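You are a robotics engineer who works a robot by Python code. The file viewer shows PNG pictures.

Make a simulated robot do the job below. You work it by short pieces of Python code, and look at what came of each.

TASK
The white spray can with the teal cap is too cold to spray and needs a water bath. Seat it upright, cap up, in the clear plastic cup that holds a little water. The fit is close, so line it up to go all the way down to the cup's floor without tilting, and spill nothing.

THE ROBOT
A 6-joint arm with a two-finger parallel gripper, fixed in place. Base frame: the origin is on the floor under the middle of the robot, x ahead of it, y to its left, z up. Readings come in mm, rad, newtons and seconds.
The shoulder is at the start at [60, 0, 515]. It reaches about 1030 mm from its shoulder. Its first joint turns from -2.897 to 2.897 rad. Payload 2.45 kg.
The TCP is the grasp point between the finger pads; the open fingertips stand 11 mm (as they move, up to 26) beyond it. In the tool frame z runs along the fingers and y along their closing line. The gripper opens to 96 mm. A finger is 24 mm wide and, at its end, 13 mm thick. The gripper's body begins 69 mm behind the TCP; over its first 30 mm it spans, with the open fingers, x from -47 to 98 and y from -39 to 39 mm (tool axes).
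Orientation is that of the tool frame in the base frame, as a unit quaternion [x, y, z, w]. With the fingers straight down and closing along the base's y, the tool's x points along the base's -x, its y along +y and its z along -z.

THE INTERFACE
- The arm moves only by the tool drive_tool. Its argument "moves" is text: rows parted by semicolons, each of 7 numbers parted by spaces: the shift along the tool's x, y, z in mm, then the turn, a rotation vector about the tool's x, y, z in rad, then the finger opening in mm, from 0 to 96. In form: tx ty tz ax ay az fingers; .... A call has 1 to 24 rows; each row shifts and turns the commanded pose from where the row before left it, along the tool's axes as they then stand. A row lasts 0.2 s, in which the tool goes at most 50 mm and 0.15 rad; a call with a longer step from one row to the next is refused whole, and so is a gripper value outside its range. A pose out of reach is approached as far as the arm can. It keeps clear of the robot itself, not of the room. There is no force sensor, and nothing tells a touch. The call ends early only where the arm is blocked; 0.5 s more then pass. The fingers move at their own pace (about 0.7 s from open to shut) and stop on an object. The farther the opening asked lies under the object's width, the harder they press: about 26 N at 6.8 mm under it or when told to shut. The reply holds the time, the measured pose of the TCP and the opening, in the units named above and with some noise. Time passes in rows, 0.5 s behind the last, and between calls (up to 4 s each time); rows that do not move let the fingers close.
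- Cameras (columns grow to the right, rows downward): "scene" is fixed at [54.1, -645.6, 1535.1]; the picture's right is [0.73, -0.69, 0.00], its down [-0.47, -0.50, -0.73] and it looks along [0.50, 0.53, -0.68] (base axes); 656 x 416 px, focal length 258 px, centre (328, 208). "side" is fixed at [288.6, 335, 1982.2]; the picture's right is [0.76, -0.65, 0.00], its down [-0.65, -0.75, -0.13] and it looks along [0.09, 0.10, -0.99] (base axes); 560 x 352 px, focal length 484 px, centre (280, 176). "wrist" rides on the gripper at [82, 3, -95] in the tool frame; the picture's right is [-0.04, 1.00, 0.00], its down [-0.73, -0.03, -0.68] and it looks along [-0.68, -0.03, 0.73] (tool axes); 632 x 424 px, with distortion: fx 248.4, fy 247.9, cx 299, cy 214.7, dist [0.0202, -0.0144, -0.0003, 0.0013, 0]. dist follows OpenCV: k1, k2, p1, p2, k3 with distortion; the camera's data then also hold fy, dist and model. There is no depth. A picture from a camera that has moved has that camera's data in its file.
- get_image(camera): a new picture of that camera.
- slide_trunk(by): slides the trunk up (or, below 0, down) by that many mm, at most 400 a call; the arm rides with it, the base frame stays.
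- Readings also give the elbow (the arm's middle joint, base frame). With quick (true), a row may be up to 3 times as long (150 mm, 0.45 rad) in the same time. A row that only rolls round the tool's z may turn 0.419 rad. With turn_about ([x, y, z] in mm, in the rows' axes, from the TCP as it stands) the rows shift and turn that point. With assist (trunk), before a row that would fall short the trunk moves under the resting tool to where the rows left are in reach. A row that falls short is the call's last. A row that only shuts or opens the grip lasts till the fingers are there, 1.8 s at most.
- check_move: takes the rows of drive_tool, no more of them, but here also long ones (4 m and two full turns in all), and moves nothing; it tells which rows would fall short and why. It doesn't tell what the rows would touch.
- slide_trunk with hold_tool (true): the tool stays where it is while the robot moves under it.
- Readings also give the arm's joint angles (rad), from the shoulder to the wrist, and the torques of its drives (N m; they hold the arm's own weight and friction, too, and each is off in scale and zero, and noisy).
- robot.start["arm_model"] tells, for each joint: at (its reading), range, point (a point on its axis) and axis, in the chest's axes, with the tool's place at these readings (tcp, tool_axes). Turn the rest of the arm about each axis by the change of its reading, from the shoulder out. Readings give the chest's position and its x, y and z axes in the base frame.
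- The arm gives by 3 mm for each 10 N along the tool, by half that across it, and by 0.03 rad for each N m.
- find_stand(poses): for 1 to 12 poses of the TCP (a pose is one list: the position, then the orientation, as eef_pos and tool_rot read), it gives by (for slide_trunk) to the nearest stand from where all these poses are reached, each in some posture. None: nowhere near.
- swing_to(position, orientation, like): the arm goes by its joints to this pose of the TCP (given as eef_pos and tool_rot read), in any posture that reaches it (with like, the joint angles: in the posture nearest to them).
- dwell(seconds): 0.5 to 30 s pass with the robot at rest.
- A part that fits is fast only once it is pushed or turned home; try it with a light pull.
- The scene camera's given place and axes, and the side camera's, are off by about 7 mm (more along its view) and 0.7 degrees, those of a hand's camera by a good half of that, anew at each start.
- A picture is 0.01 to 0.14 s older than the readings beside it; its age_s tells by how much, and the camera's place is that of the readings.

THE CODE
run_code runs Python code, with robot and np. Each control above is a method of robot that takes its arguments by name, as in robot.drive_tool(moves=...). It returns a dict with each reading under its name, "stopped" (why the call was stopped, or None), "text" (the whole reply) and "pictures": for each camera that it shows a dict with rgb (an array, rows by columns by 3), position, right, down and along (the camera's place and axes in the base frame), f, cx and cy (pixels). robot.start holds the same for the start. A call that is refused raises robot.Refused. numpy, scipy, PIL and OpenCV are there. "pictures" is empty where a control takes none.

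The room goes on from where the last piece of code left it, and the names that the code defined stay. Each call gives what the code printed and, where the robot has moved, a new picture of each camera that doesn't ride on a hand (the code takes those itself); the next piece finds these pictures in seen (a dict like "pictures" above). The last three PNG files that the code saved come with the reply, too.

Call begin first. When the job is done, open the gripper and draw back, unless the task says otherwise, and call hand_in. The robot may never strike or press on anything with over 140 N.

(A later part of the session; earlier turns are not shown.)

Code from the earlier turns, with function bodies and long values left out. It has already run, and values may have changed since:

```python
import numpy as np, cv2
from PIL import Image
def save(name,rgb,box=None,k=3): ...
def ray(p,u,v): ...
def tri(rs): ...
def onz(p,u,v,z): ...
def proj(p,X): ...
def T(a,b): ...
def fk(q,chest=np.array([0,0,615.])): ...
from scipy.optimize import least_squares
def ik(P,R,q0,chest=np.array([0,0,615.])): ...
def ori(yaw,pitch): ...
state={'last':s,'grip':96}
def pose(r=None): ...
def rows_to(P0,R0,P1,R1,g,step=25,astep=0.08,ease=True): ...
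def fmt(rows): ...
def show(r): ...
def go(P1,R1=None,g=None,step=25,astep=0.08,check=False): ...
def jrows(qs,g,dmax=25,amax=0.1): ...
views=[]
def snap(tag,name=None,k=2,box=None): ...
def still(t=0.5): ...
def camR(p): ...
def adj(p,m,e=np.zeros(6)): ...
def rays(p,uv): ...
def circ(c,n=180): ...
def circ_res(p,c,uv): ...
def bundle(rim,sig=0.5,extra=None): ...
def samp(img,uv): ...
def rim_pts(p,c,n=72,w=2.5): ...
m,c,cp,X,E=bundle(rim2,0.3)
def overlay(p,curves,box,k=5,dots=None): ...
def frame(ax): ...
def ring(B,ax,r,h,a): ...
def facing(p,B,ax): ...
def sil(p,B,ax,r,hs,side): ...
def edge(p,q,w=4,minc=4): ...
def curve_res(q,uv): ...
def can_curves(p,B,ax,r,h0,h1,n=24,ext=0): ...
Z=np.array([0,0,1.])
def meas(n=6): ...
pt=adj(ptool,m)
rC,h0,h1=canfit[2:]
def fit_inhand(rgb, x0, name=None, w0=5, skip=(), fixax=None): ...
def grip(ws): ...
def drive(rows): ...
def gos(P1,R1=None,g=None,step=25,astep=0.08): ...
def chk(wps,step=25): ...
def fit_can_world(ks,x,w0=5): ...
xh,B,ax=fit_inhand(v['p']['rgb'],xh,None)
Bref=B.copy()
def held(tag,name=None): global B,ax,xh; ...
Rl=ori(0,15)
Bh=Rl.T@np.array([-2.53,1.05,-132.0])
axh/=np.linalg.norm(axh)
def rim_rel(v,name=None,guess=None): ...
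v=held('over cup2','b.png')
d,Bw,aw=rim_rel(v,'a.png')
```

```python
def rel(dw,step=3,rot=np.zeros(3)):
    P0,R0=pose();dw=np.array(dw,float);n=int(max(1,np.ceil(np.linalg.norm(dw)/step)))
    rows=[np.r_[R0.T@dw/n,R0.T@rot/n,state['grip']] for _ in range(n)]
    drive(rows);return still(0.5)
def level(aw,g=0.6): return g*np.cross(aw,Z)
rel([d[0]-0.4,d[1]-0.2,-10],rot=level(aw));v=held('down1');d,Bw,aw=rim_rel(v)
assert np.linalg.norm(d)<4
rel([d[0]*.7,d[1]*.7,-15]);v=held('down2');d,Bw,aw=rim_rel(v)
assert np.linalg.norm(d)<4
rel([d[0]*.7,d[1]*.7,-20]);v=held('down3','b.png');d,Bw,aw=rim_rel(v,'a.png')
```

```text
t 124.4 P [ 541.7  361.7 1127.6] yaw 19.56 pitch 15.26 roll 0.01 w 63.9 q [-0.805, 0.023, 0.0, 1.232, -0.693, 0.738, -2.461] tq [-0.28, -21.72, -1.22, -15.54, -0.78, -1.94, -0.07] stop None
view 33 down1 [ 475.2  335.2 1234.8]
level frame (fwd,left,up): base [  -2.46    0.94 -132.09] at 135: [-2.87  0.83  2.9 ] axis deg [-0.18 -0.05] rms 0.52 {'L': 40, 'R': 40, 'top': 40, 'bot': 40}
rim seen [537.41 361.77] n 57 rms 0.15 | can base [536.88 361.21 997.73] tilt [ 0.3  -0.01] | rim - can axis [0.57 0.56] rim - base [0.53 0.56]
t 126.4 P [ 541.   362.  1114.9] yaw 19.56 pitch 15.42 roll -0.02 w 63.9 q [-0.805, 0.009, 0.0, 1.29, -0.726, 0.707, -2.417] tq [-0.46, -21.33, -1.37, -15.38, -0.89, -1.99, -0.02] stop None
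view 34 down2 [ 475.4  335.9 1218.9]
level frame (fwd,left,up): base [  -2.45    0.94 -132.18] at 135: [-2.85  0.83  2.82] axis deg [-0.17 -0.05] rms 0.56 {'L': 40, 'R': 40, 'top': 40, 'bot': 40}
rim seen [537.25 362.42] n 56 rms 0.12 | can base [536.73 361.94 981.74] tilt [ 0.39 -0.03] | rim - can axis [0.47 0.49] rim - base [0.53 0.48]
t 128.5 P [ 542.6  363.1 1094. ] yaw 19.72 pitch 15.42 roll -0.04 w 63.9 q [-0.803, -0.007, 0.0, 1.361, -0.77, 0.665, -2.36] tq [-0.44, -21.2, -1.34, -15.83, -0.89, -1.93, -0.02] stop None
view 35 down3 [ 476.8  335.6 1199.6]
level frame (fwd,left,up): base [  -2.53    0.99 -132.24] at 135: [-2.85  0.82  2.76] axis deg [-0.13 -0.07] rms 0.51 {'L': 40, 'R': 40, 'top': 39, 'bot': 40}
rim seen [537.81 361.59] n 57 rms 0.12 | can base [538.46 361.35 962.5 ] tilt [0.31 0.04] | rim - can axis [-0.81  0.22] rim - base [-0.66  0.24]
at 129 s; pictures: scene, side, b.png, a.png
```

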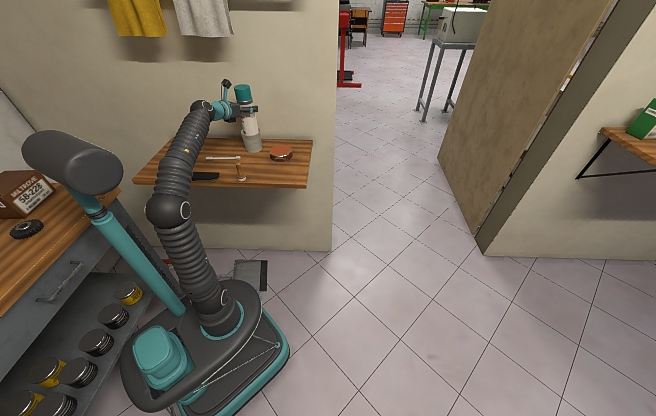

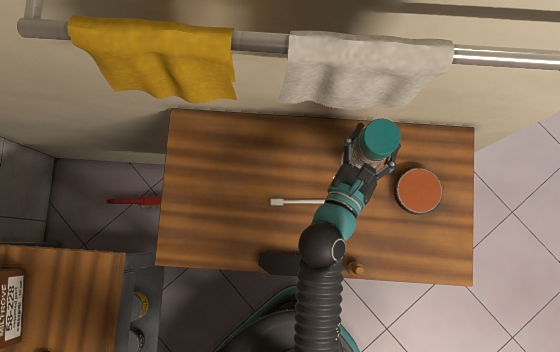

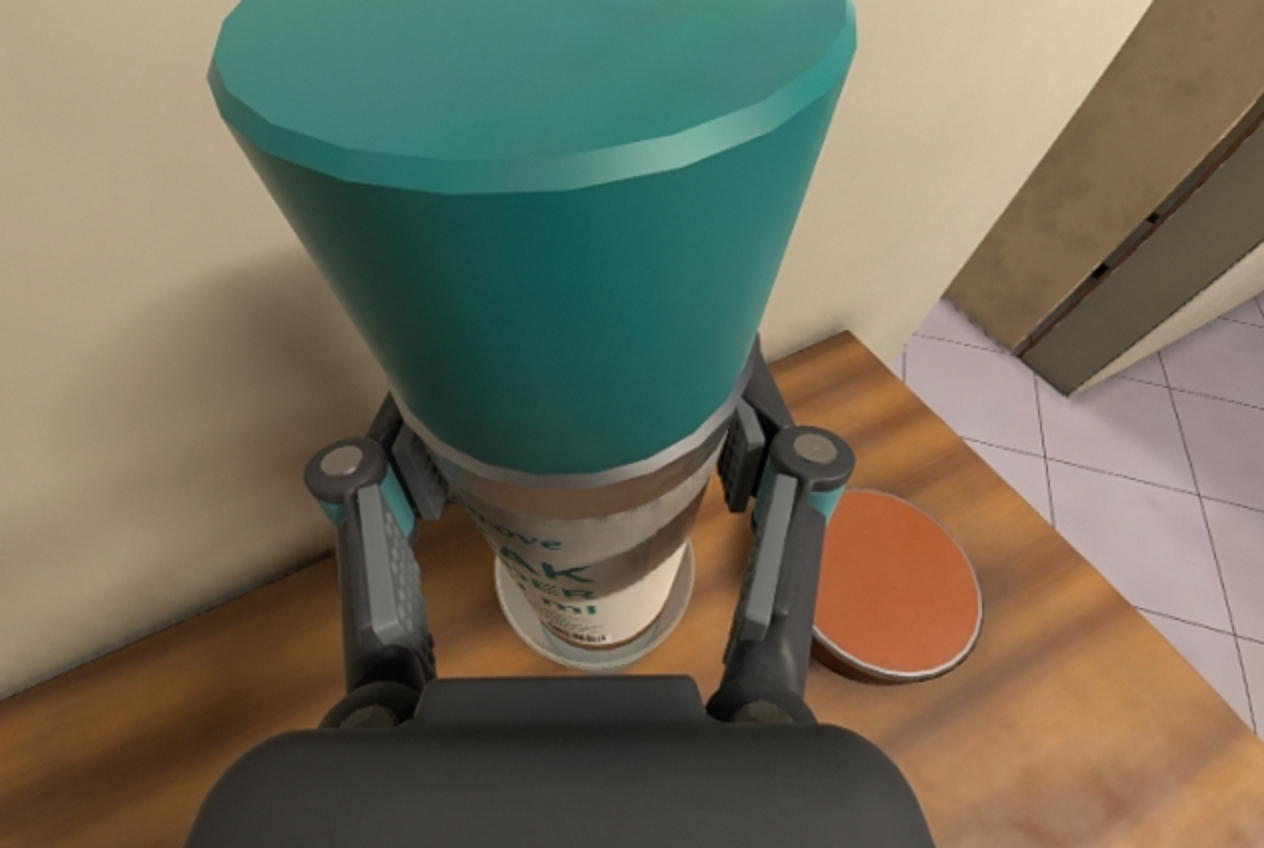

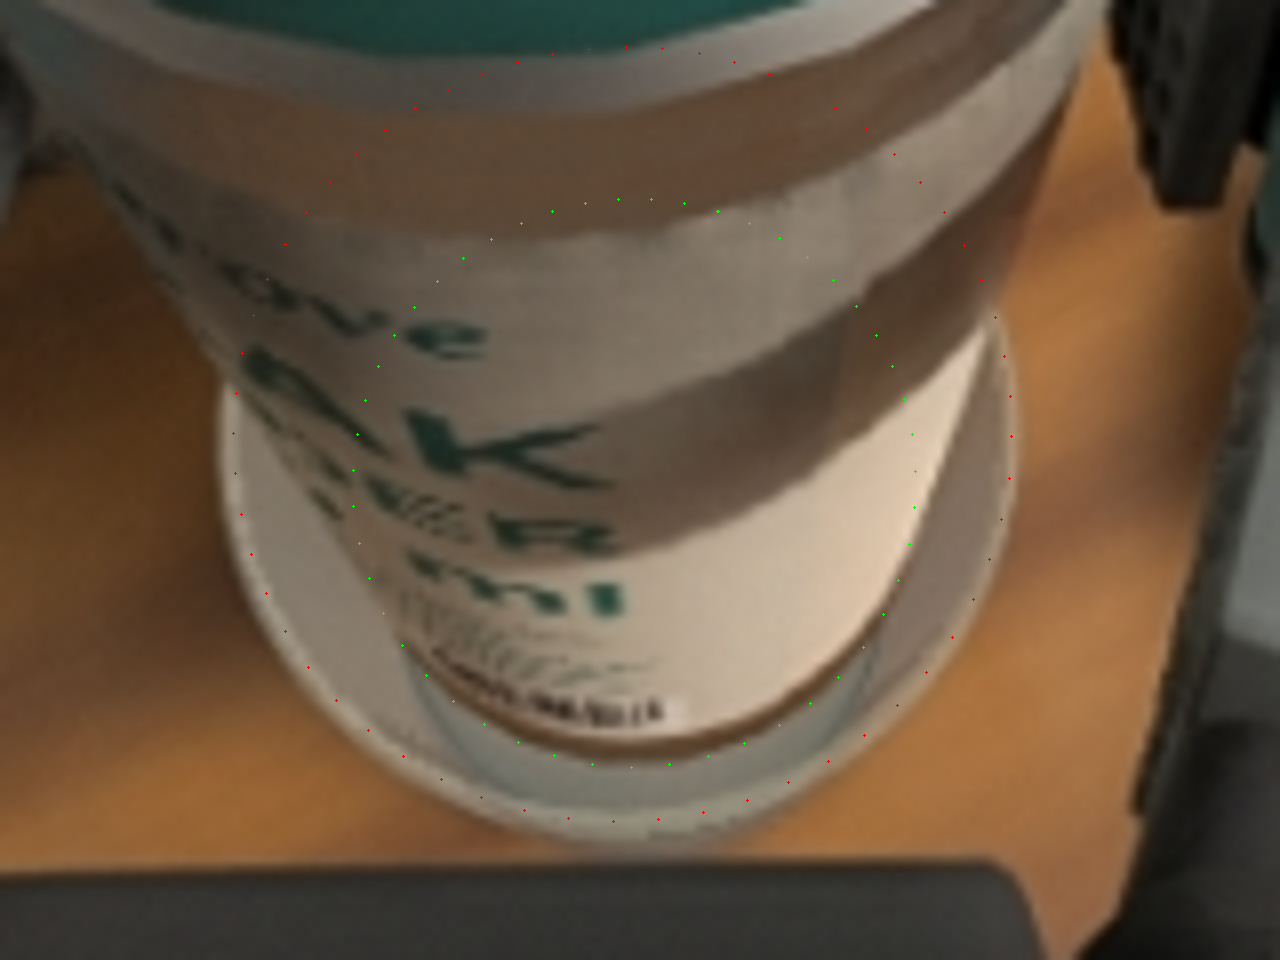

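```python
rel([d[0]*.7-.4,d[1]*.7,-18],rot=level(aw));v=held('down4');d,Bw,aw=rim_rel(v)
assert np.linalg.norm(d)<3
rel([d[0]*.6,d[1]*.6,-15]);v=held('down5');d,Bw,aw=rim_rel(v)
assert np.linalg.norm(d)<3
rel([d[0]*.6,d[1]*.6,-12],step=2);v=held('down6','b.png');d,Bw,aw=rim_rel(v,'a.png')
```

```text
t 130.7 P [ 540.7  362.2 1076.4] yaw 19.50 pitch 14.57 roll 0.29 w 63.9 q [-0.806, -0.026, 0.0, 1.438, -0.846, 0.618, -2.278] tq [-0.67, -20.35, -1.3, -16.01, -0.78, -1.71, -0.06] stop None
view 36 down4 [ 474.   336.2 1180.8]
level frame (fwd,left,up): base [  -2.37    0.89 -132.24] at 135: [-2.84  0.83  2.76] axis deg [-0.2  -0.03] rms 0.57 {'L': 40, 'R': 40, 'top': 39, 'bot': 40}
rim seen [536.83 362.54] n 53 rms 0.14 | can base [538.44 362.74 944.53] tilt [-0.37 -0.12] | rim - can axis [-1.31 -0.1 ] rim - base [-1.61 -0.19]
t 132.8 P [ 539.5  362.5 1061.2] yaw 19.43 pitch 14.55 roll 0.22 w 63.9 q [-0.808, -0.037, 0.0, 1.492, -0.894, 0.592, -2.218] tq [-0.43, -19.83, -1.4, -16.41, -0.84, -1.48, -0.05] stop None
view 37 down5 [ 473.8  335.4 1164.1]
level frame (fwd,left,up): base [  -3.37    1.05 -133.79] at 135: [-2.58  0.85  1.21] axis deg [ 0.34 -0.08] rms 0.59 {'L': 40, 'R': 40, 'top': 39, 'bot': 40}
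rim seen [537.89 361.64] n 53 rms 0.30 | can base [538.54 361.84 927.9 ] tilt [-0.42 -0.15] | rim - can axis [-0.18 -0.02] rim - base [-0.65 -0.19]
t 135.1 P [ 539.4  362.1 1048.2] yaw 19.43 pitch 14.55 roll 0.22 w 63.9 q [-0.806, -0.044, 0.0, 1.531, -0.932, 0.572, -2.173] tq [-0.59, -19.36, -1.37, -16.67, -0.93, -1.37, 0.01] stop None
view 38 down6 [ 473.2  337.  1153.4]
level frame (fwd,left,up): base [  -1.75    0.78 -131.13] at 135: [-3.02  0.79  3.86] axis deg [-0.54  0.01] rms 0.60 {'L': 40, 'R': 40, 'top': 40, 'bot': 40}
rim seen [536.97 362.74] n 55 rms 0.35 | can base [537.58 363.17 917.07] tilt [-0.35 -0.06] | rim - can axis [-0.16 -0.35] rim - base [-0.61 -0.43]
at 136 s; pictures: scene, side, b.png, a.png
```

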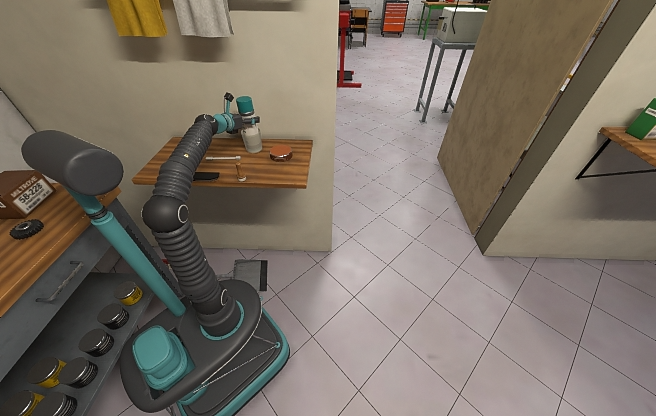

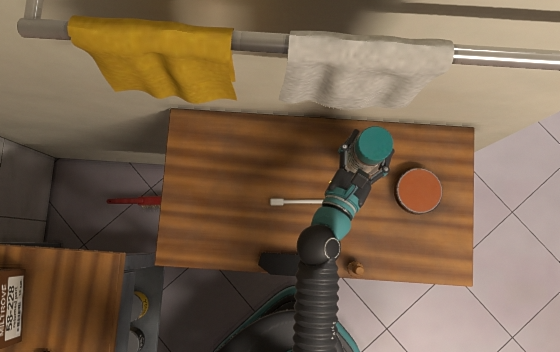

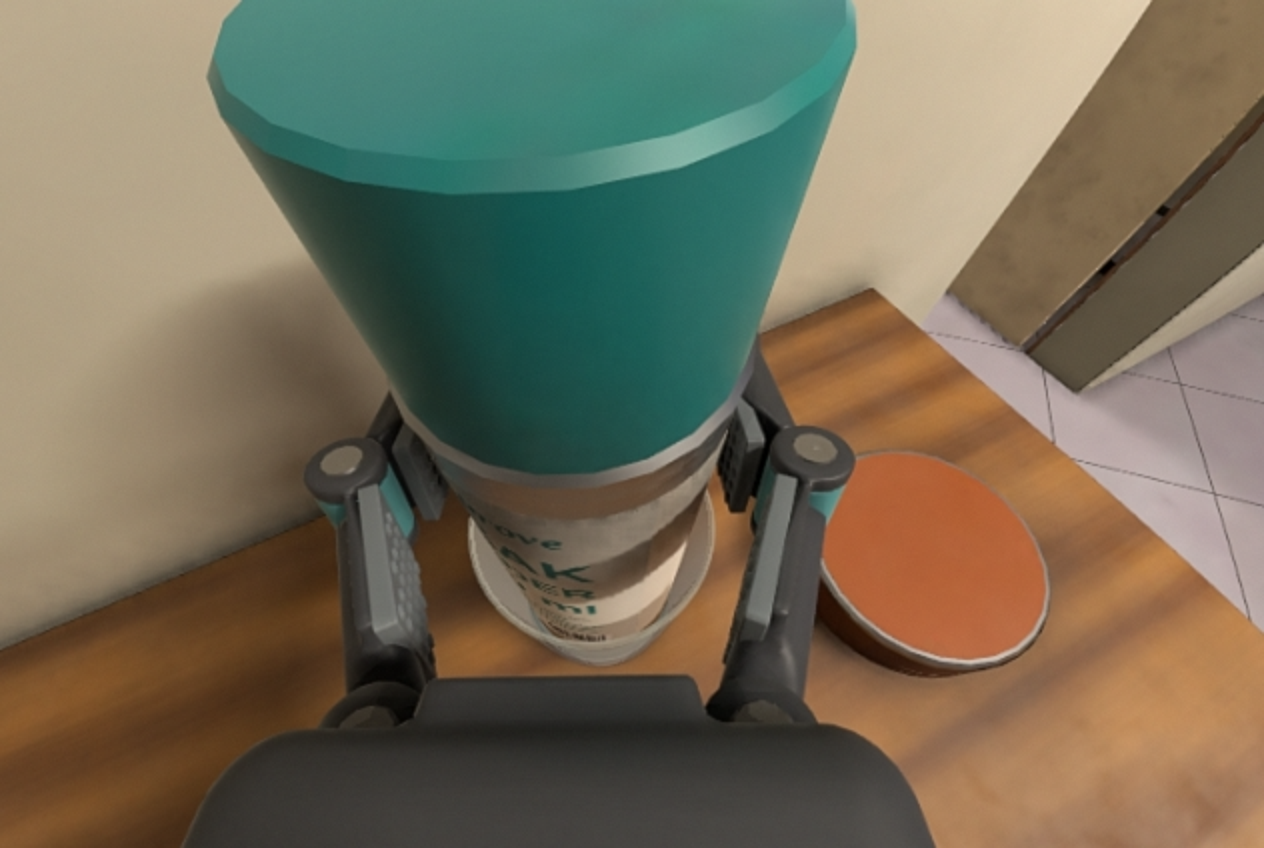

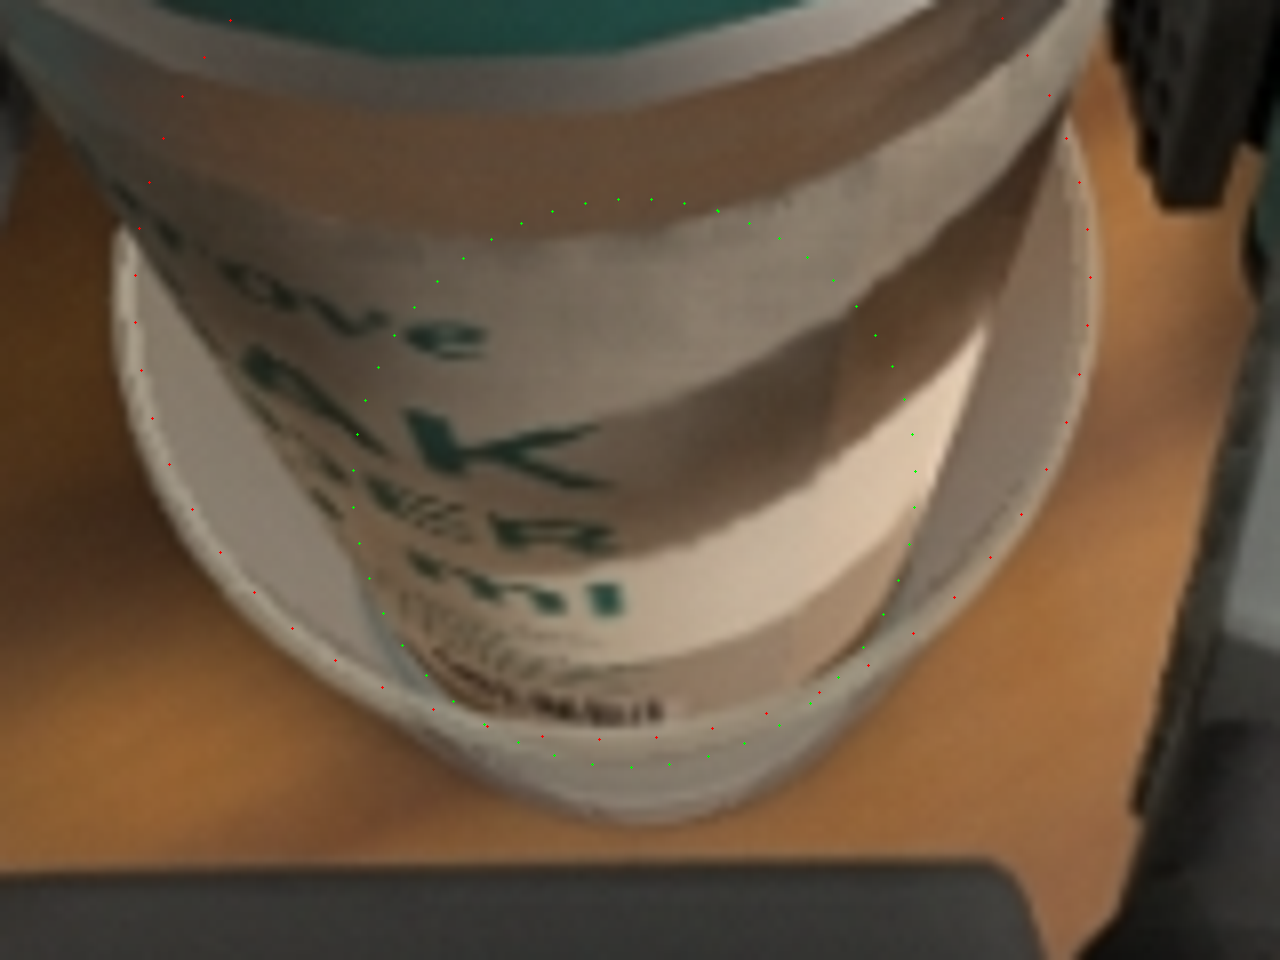

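```python
ref=views[-1]['p']['rgb']
def capshift(rgb):
    a=cv2.cvtColor(ref,cv2.COLOR_RGB2GRAY).astype(np.float32);b=cv2.cvtColor(rgb,cv2.COLOR_RGB2GRAY).astype(np.float32)
    out=[]
    for (x0,y0,x1,y1) in [(200,60,340,110),(240,225,340,250)]:
        res=cv2.matchTemplate(b[y0-10:y1+10,x0-10:x1+10],a[y0:y1,x0:x1],cv2.TM_CCOEFF_NORMED);j,i=np.unravel_index(res.argmax(),res.shape);out.append((int(i-10),int(j-10)))
    return out
def tq(n=3):
    return np.mean([still(0.5)['joint torques'] for _ in range(n)],0)
t0=tq();print('free',t0)
def stepdown(dz,dxy=(0,0)):
    rel([dxy[0],dxy[1],-dz],step=1);t=tq(2);v=snap('seat');print('   z',pose()[0][2],'dtq',t-t0,'shift',capshift(v['p']['rgb']));return t-t0,v
dt,v=stepdown(5,d*.5);d,Bw,aw=rim_rel(v)
for i in range(4):
    dt,v=stepdown(2)
    if dt[3]>1.2 and dt[5]>.3: break
d,Bw,aw=rim_rel(v,'a.png')
```

```text
free [ -0.34 -19.72  -1.46 -16.29  -0.87  -1.49  -0.03]
t 138.7 P [ 539.4  362.7 1044.6] yaw 19.43 pitch 14.55 roll 0.22 w 63.9 q [-0.808, -0.045, 0.0, 1.545, -0.948, 0.565, -2.154] tq [-0.6, -20.04, -1.44, -16.16, -0.96, -1.57, 0.01] stop None
view 39 seat [ 473.2  334.4 1146.8]
   z 1044.6 dtq [-0.02  0.1   0.17 -0.04  0.01  0.04  0.  ] shift [(0, 0), (0, 0)]
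rim seen [537.24 359.8 ] n 56 rms 0.28 | can base [537.92 360.73 910.58] tilt [-0.43 -0.1 ] | rim - can axis [-0.07 -0.79] rim - base [-0.67 -0.93]
t 141.0 P [ 539.5  362.3 1041.4] yaw 19.43 pitch 14.55 roll 0.22 w 63.9 q [-0.808, -0.047, 0.0, 1.555, -0.958, 0.56, -2.142] tq [-0.13, -19.89, -1.5, -16.3, -0.9, -1.42, -0.06] stop None
view 40 seat [ 473.1  335.9 1145.3]
   z 1041.5 dtq [-0.02  0.28  0.13  0.08  0.06  0.18 -0.04] shift [(0, 0), (0, 0)]
t 143.5 P [ 539.6  362.9 1039.3] yaw 19.34 pitch 14.57 roll 0.31 w 63.9 q [-0.808, -0.047, 0.0, 1.557, -0.962, 0.559, -2.136] tq [-0.57, -18.16, -1.4, -14.73, -0.67, -1.22, -0.04] stop None
view 41 seat [ 474.   335.  1142.8]
   z 1038.8 dtq [-0.02  1.62  0.13  0.9   0.17  0.28 -0.01] shift [(0, 0), (0, 0)]
t 145.6 P [ 539.8  361.4 1039.4] yaw 19.51 pitch 14.29 roll 0.18 w 63.9 q [-0.808, -0.049, 0.0, 1.566, -0.976, 0.553, -2.121] tq [0.08, -16.9, -1.28, -13.91, -0.36, -0.58, -0.16] stop None
view 42 seat [ 474.   335.3 1142.7]
   z 1039.0 dtq [-0.18  3.36  0.    2.4   0.35  0.64 -0.04] shift [(0, 0), (0, 0)]
rim seen [538.54 360.89] n 46 rms 0.29 | can base [538.74 361.9  906.52] tilt [-0.43 -0.17] | rim - can axis [ 0.44 -0.76] rim - base [-0.2  -1.01]
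at 147 s; pictures: scene, side, a.png
```

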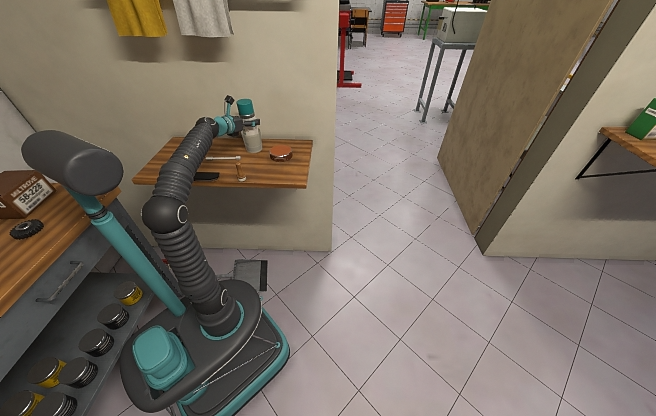

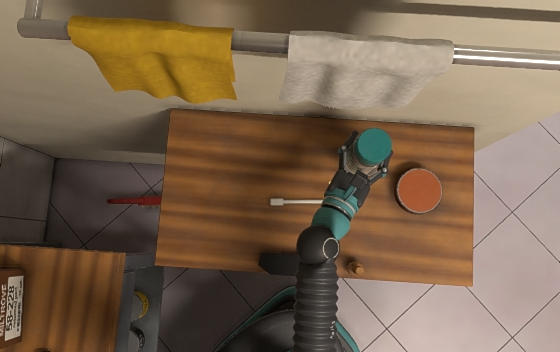

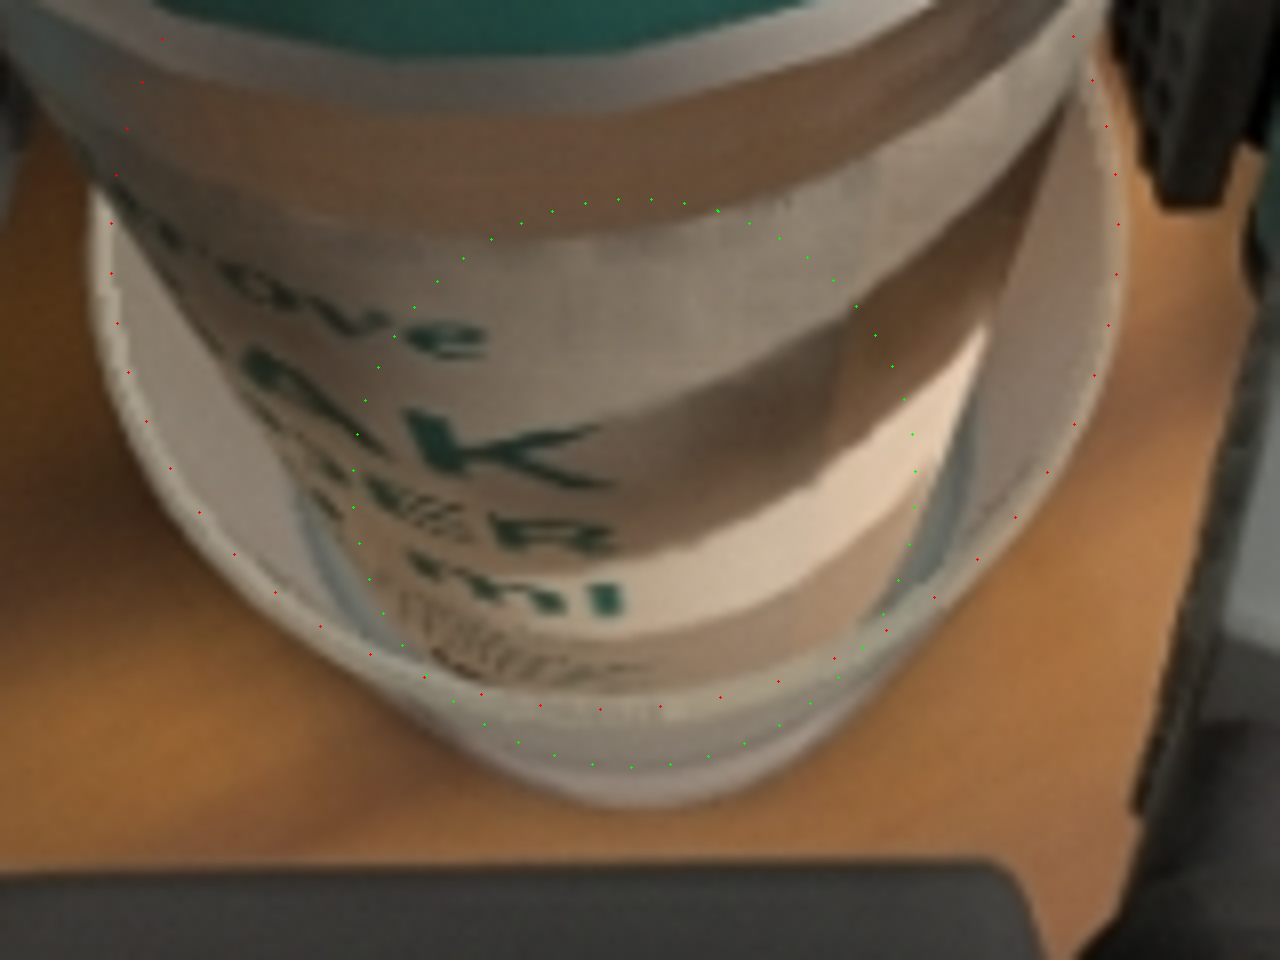

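```python
ims=[]
for k in [7,4,9,19,18,27]:
    p=adj(views[k]['p'],m,E[k] if k<len(E) else np.zeros(6));u=proj(p,[c[0],c[1],915])[0].astype(int)
    box=(u[0]-42,u[1]-42,u[0]+42,u[1]+42)
    im=overlay(p,[],box,6).astype(float);im=np.clip((im-70)*2.2,0,255).astype(np.uint8)
    ims.append(im)
Image.fromarray(np.vstack([np.hstack(ims[:3]),np.hstack(ims[3:])])).save('a.png')
# dark ring of the water surface
def dark_pts(p,cc,n=60,w=4):
    q=proj(p,circ(cc,n));t=np.roll(q,-1,0)-np.roll(q,1,0);t/=np.linalg.norm(t,axis=1)[:,None];nn=np.c_[t[:,1],-t[:,0]]
    g=-p['rgb'][...,0].astype(float);ss=np.arange(-w-2,w+2.01,.1)
    pr=np.mean([samp(g,q[:,None]+nn[:,None]*ss[None,:,None]+t[:,None]*dt) for dt in(-1,0,1)],0)
    rid=pr[:,20:-20]-np.maximum(pr[:,:-40],pr[:,40:]);i=rid.argmax(1);ok=(rid.max(1)>6)&(i>2)&(i<rid.shape[1]-3)
    return (q+nn*ss[20:-20][i][:,None])[ok]
wc=np.array([c[0],c[1],910,34.5]);ks=[1,2,3,4,5,6,7]
pp={k:adj(views[k]['p'],m,E[k]) for k in ks}
for it in range(3):
    ob={k:dark_pts(pp[k],wc,w=3 if it==0 else 1.5) for k in ks}
    o=least_squares(lambda x:np.concatenate([circ_res(pp[k],x,ob[k]) for k in ks]),wc,loss='cauchy',f_scale=.3);wc=o.x
print('water ring',wc,np.median(np.abs(o.fun)),{k:len(ob[k]) for k in ks})
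ims=[]
for k in [7,4,9,19,18,27]:
    p=adj(views[k]['p'],m,E[k] if k<len(E) else np.zeros(6));u=proj(p,[c[0],c[1],915])[0].astype(int)
    box=(u[0]-42,u[1]-42,u[0]+42,u[1]+42)
    ims.append(overlay(p,[circ(wc,50),circ([c[0],c[1],900,36.5],50),circ([c[0],c[1],907,35],50)],box,6))
Image.fromarray(np.vstack([np.hstack(ims[:3]),np.hstack(ims[3:])])).save('b.png')
```

```text
water ring [537.39 362.02 910.18  33.44] 0.18780642858499258 {1: 50, 2: 42, 3: 37, 4: 27, 5: 30, 6: 60, 7: 29}
at 147 s; pictures: a.png, b.png
```

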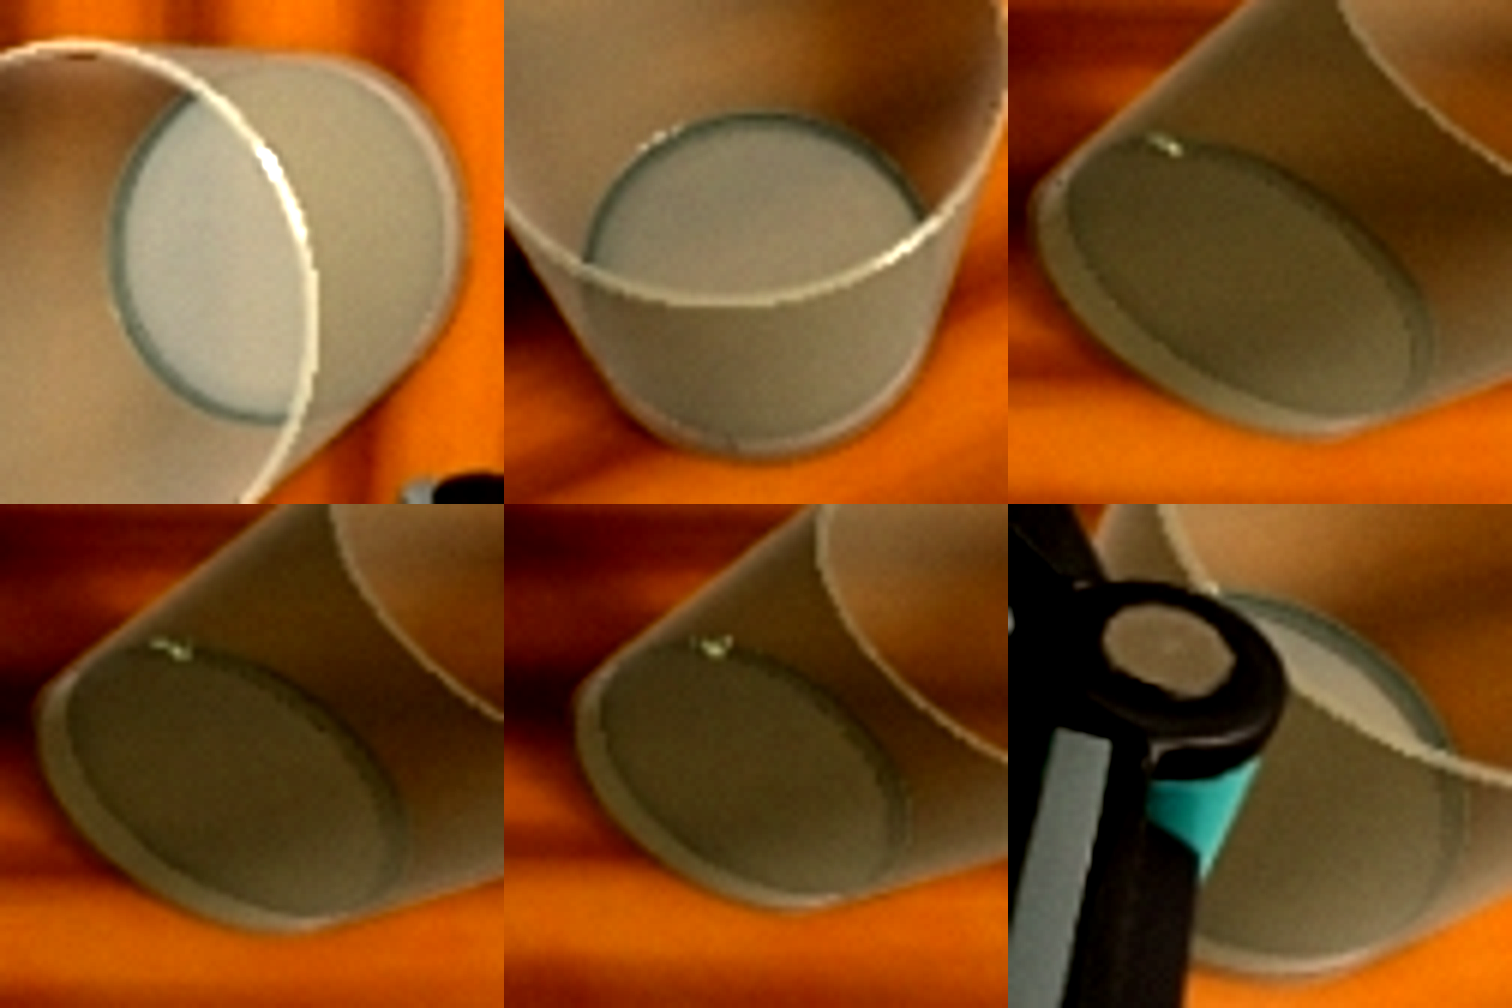

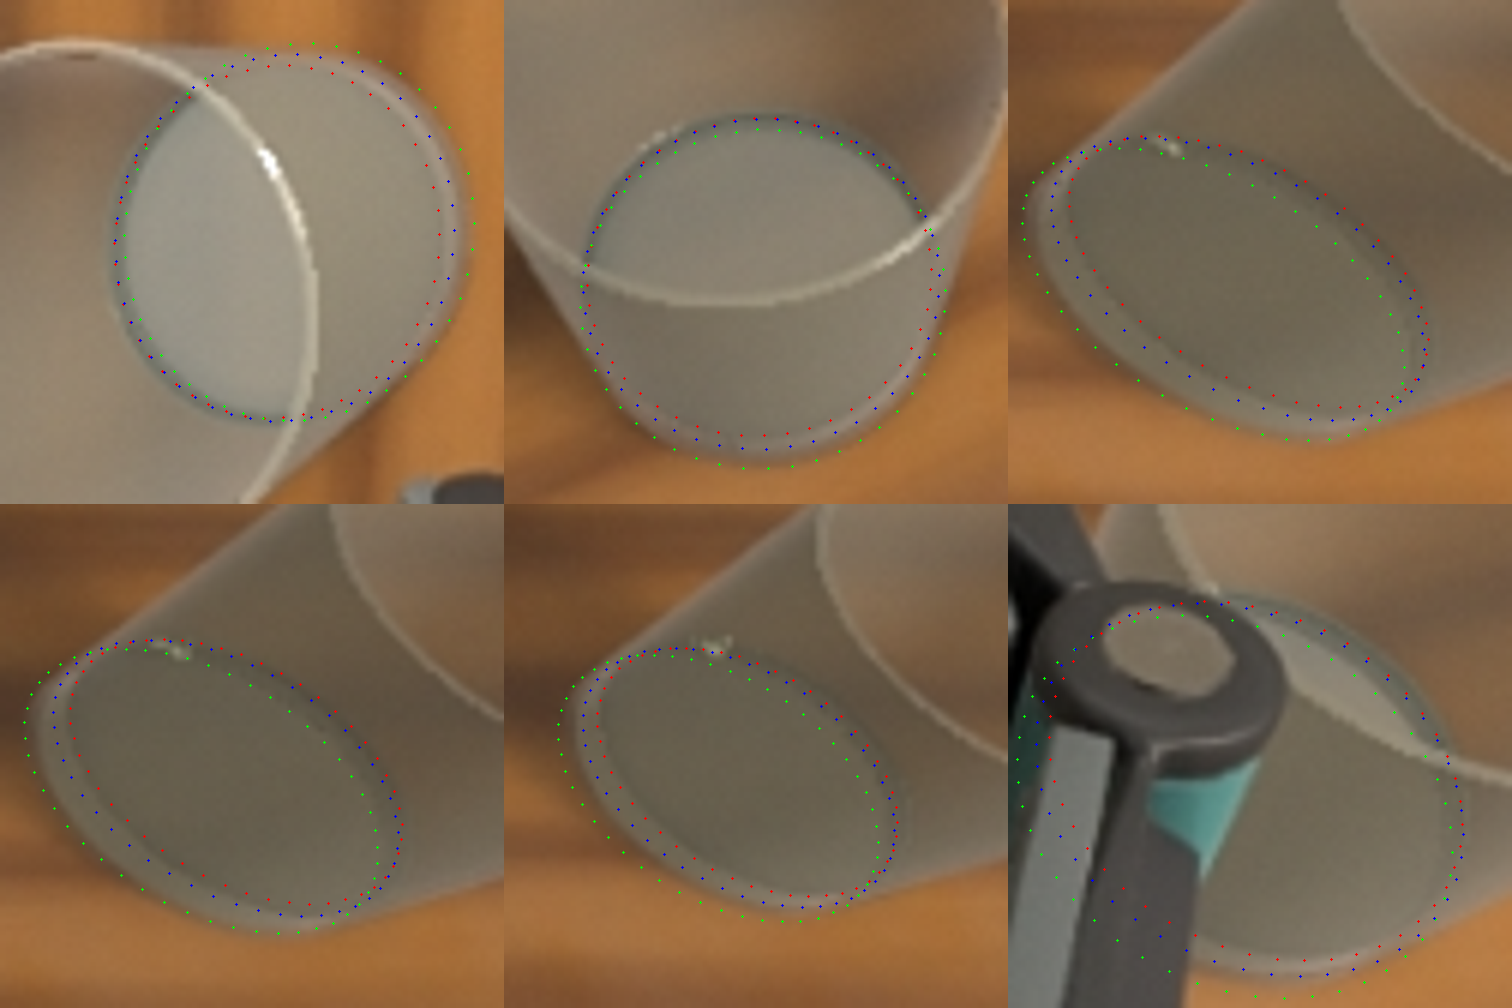

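```python
dt,v=stepdown(2);d,Bw,aw=rim_rel(v)
p=adj(v['p'],m)
im=overlay(p,[circ([Bw[0],Bw[1],z,34+(z-907)*6/83.],60) for z in (920,935,950)],(220,230,380,350),8)
Image.fromarray(im).save('a.png')
```

```text
t 147.6 P [ 538.9  362.6 1038.2] yaw 19.67 pitch 14.45 roll 0.13 w 63.9 q [-0.808, -0.049, 0.0, 1.566, -0.976, 0.555, -2.122] tq [-0.77, -14.33, -1.44, -11.54, -0.07, -0.42, -0.09] stop None
view 43 seat [ 472.2  335.7 1142.5]
   z 1037.8 dtq [-0.12  5.65  0.05  4.46  0.74  1.03 -0.05] shift [(0, 0), (0, 0)]
rim seen [537.24 361.44] n 49 rms 0.31 | can base [537.37 362.43 906.45] tilt [-0.55 -0.18] | rim - can axis [ 0.67 -0.72] rim - base [-0.13 -0.99]
at 149 s; pictures: scene, side, a.png
```

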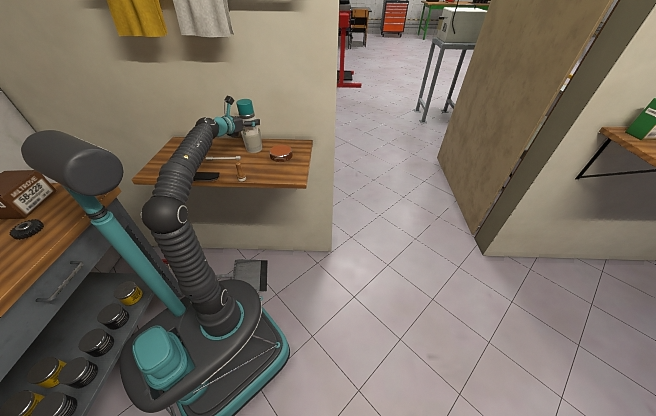

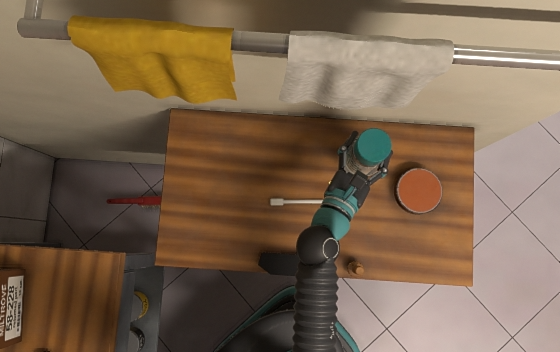

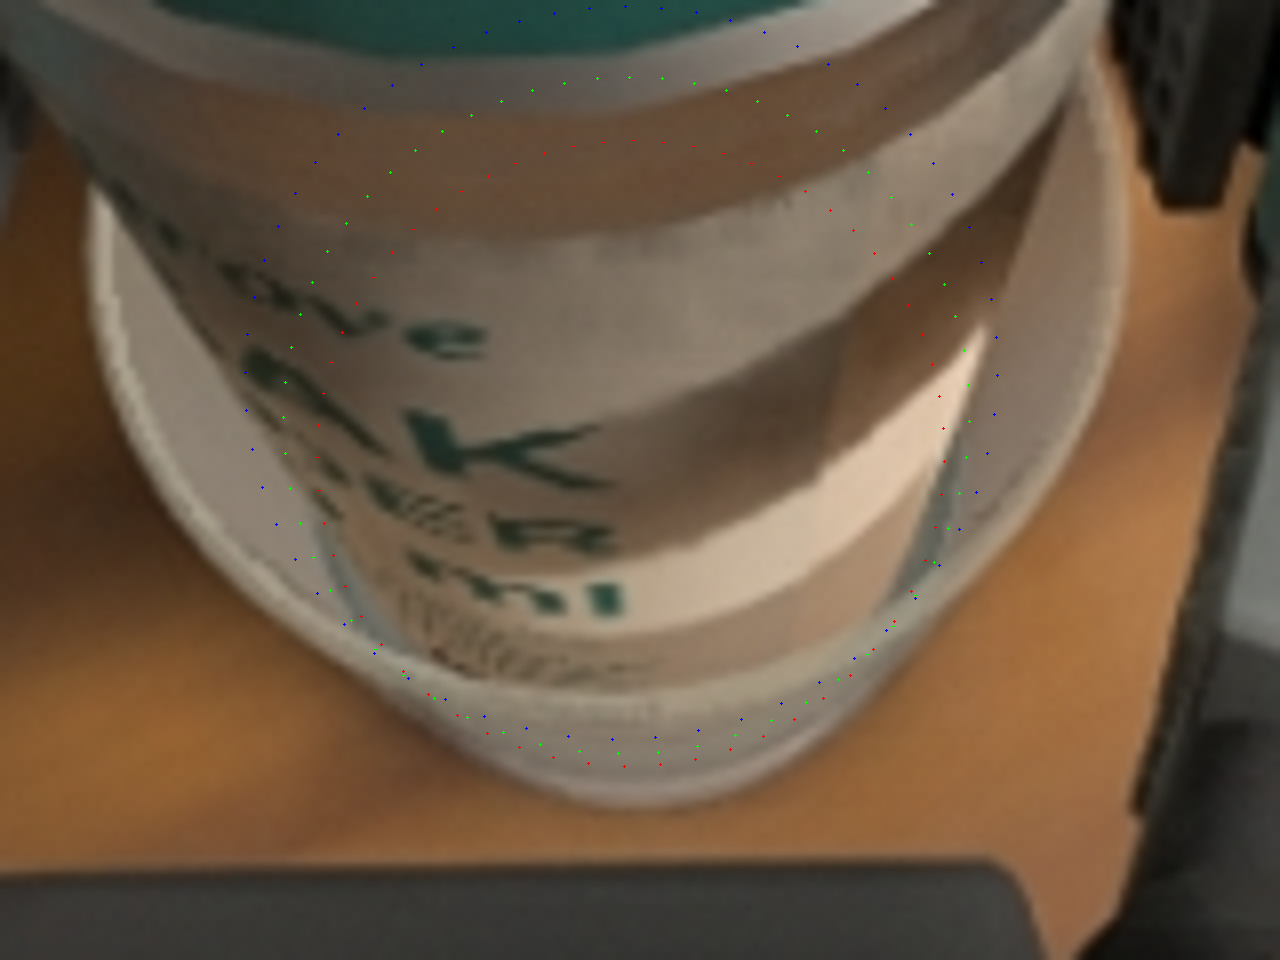

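```python
still(2);v=snap('seat later')
ims=[overlay(views[k]['p'],[],(225,245,370,340),4) for k in (39,40,41,42,43,44)]
Image.fromarray(np.vstack([np.hstack(ims[:2]),np.hstack(ims[2:4]),np.hstack(ims[4:])])).save('a.png')
sc3=robot.get_image(camera='scene')['pictures']['scene'];save('b.png',sc3['rgb'],(220,90,300,170),11)
```

```text
view 44 seat later [ 472.3  335.8 1142.3]
at 151 s; pictures: scene, side, a.png, b.png
```

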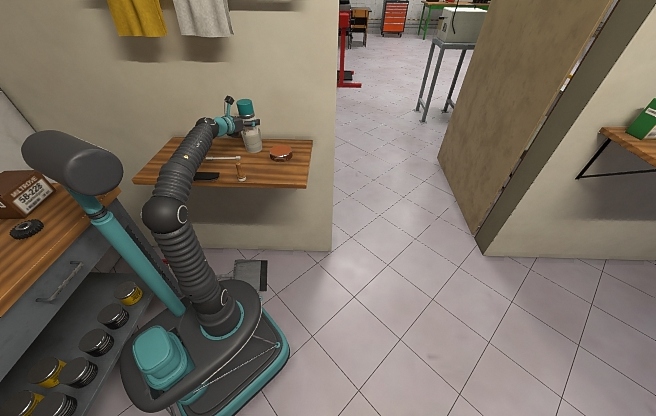

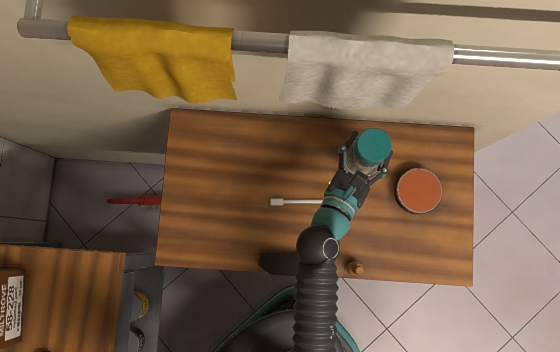

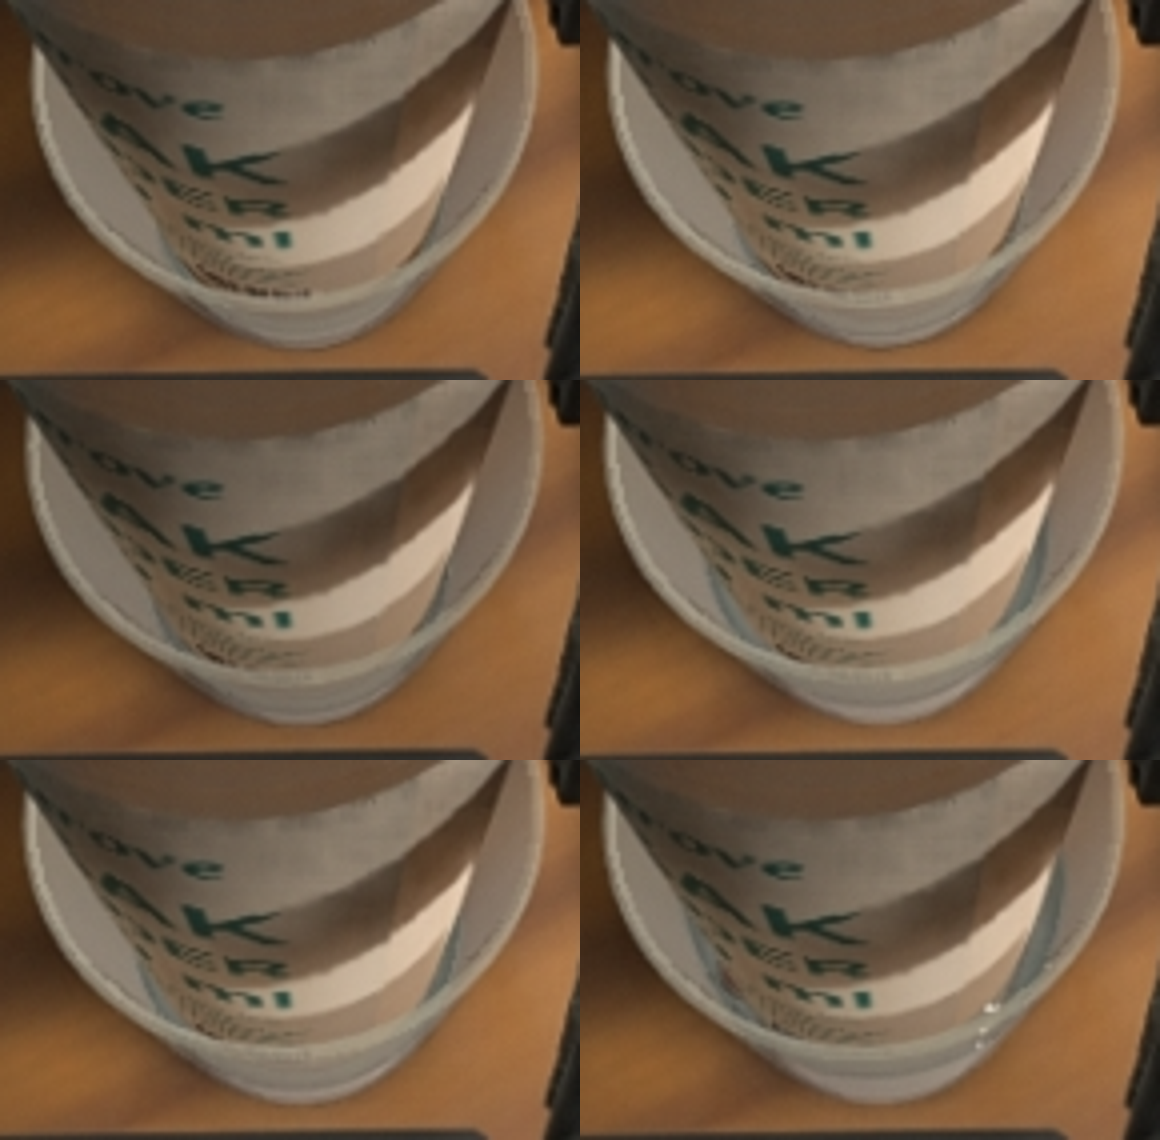

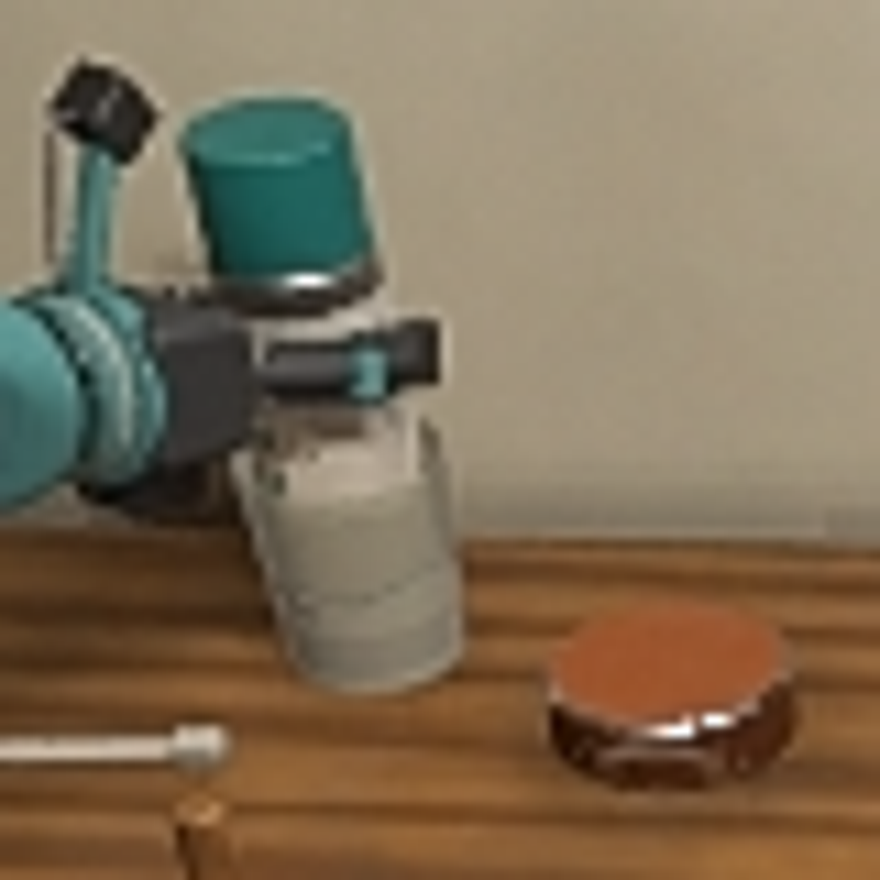

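```python
rel([0,0,1.5],step=0.75);print(tq(2)-t0)
grip([40,55,62,66,70,75,82,90,96,96]);still(1.5);show(state['last'])
v=snap('released','a.png');print(capshift(v['p']['rgb']))
```

```text
t 151.7 P [ 539.3  361.8 1036.3] yaw 19.67 pitch 14.56 roll 0.27 w 63.9 q [-0.808, -0.049, 0.0, 1.566, -0.976, 0.555, -2.122] tq [-0.49, -15.75, -1.48, -14.07, -0.4, -0.79, -0.04] stop None
[-0.31  3.33  0.04  2.28  0.46  0.57 -0.01]
t 156.9 P [ 538.9  362.6 1036.6] yaw 19.50 pitch 14.57 roll 0.29 w 95.7 q [-0.808, -0.049, 0.0, 1.569, -0.977, 0.555, -2.121] tq [-0.86, -16.12, -1.39, -14.04, -0.58, -0.88, 0.0] stop None
t 158.4 P [ 539.   362.9 1036.4] yaw 19.50 pitch 14.57 roll 0.29 w 95.7 q [-0.808, -0.049, 0.0, 1.569, -0.977, 0.555, -2.119] tq [-0.4, -16.83, -1.47, -14.07, -0.49, -0.94, -0.02] stop None
view 45 released [ 472.1  336.5 1139.2]
[(0, -9), (1, -2)]
at 158 s; pictures: scene, side, a.png
```

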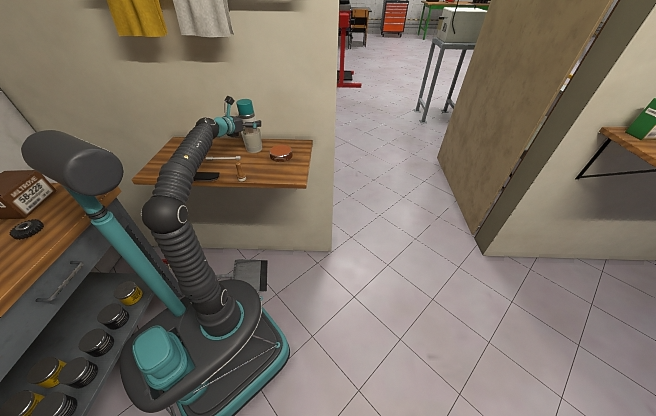

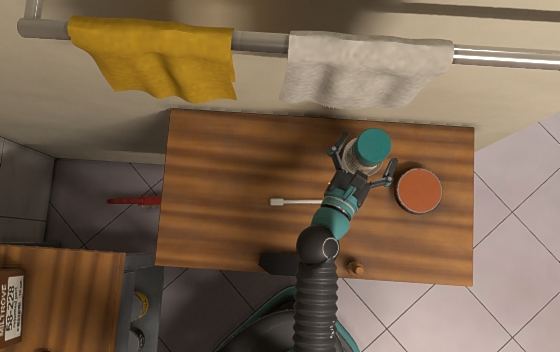

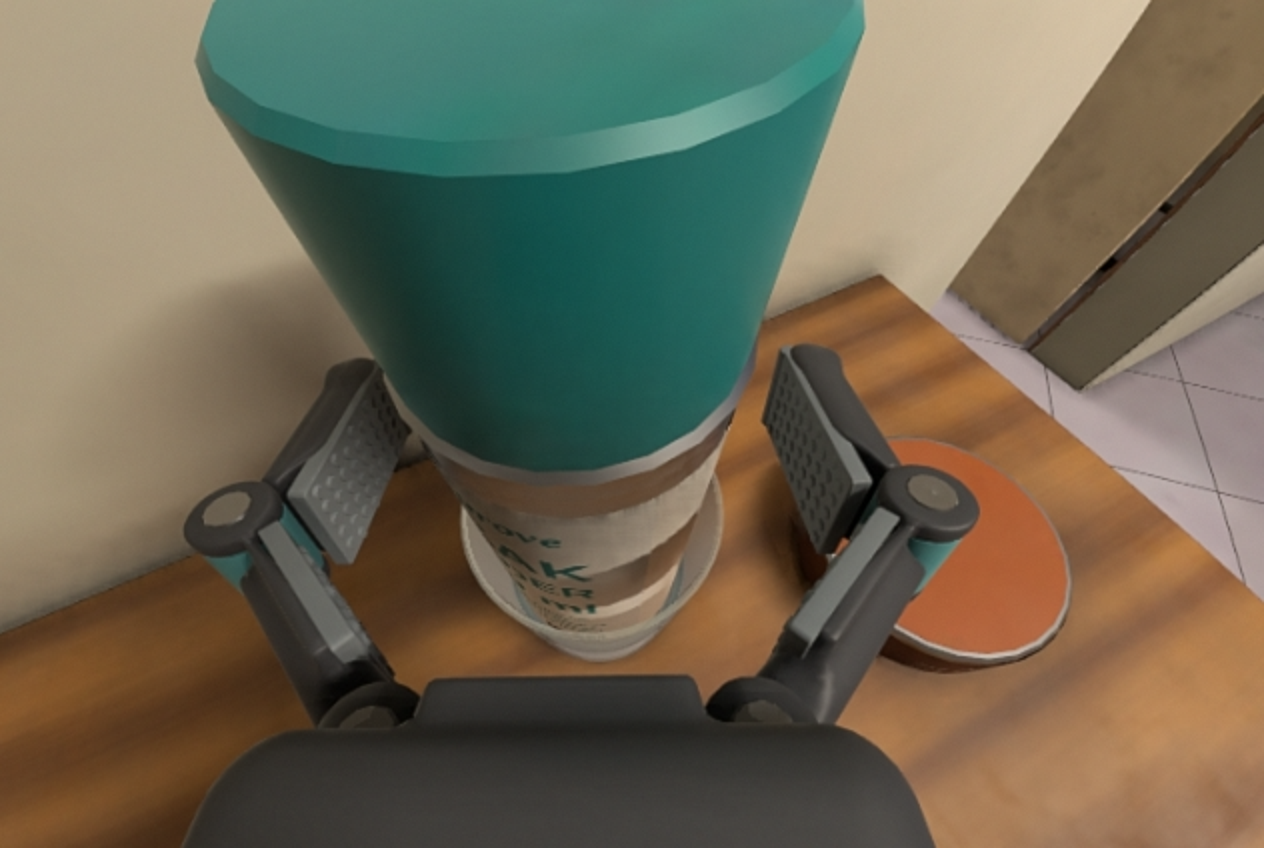

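```python
P,R=pose();hd=np.array([R[0,2],R[1,2],0]);hd/=np.linalg.norm(hd)
gos(P-75*hd+[0,0,12],R,step=10);still();va=snap('after1','a.png')
gos([440,310,1130],ori(18,12),step=18);still();vb=snap('after2','b.png')
gos([490,235,1130],ori(20,12),step=18);still();vc=snap('after3','c.png')
```

```text
t 160.7 P [ 469.5  336.8 1047.3] yaw 19.50 pitch 14.57 roll 0.29 w 95.7 q [-0.908, -0.199, 0.0, 1.684, -1.019, 0.656, -2.077] tq [-0.64, -10.79, -1.34, -14.14, -0.57, -0.8, -0.09] stop None
view 46 after1 [ 403.4  311.5 1153.1]
t 163.2 P [ 439.5  309.3 1131. ] yaw 18.19 pitch 12.47 roll -0.18 w 95.7 q [-0.948, -0.234, 0.0, 1.51, -0.922, 0.806, -2.243] tq [-0.24, -8.77, -1.29, -13.1, -0.65, -1.06, -0.01] stop None
view 47 after2 [ 368.4  282.9 1232.3]
t 165.4 P [ 490.5  234.6 1130.2] yaw 19.62 pitch 11.91 roll 0.24 w 95.7 q [-0.621, -0.284, 0.0, 1.559, -0.518, 0.572, -2.641] tq [-0.97, -8.12, -1.4, -13.14, -0.3, -1.54, 0.04] stop None
view 48 after3 [ 419.   207.5 1231.1]
at 166 s; pictures: scene, side, a.png, b.png, c.png
```

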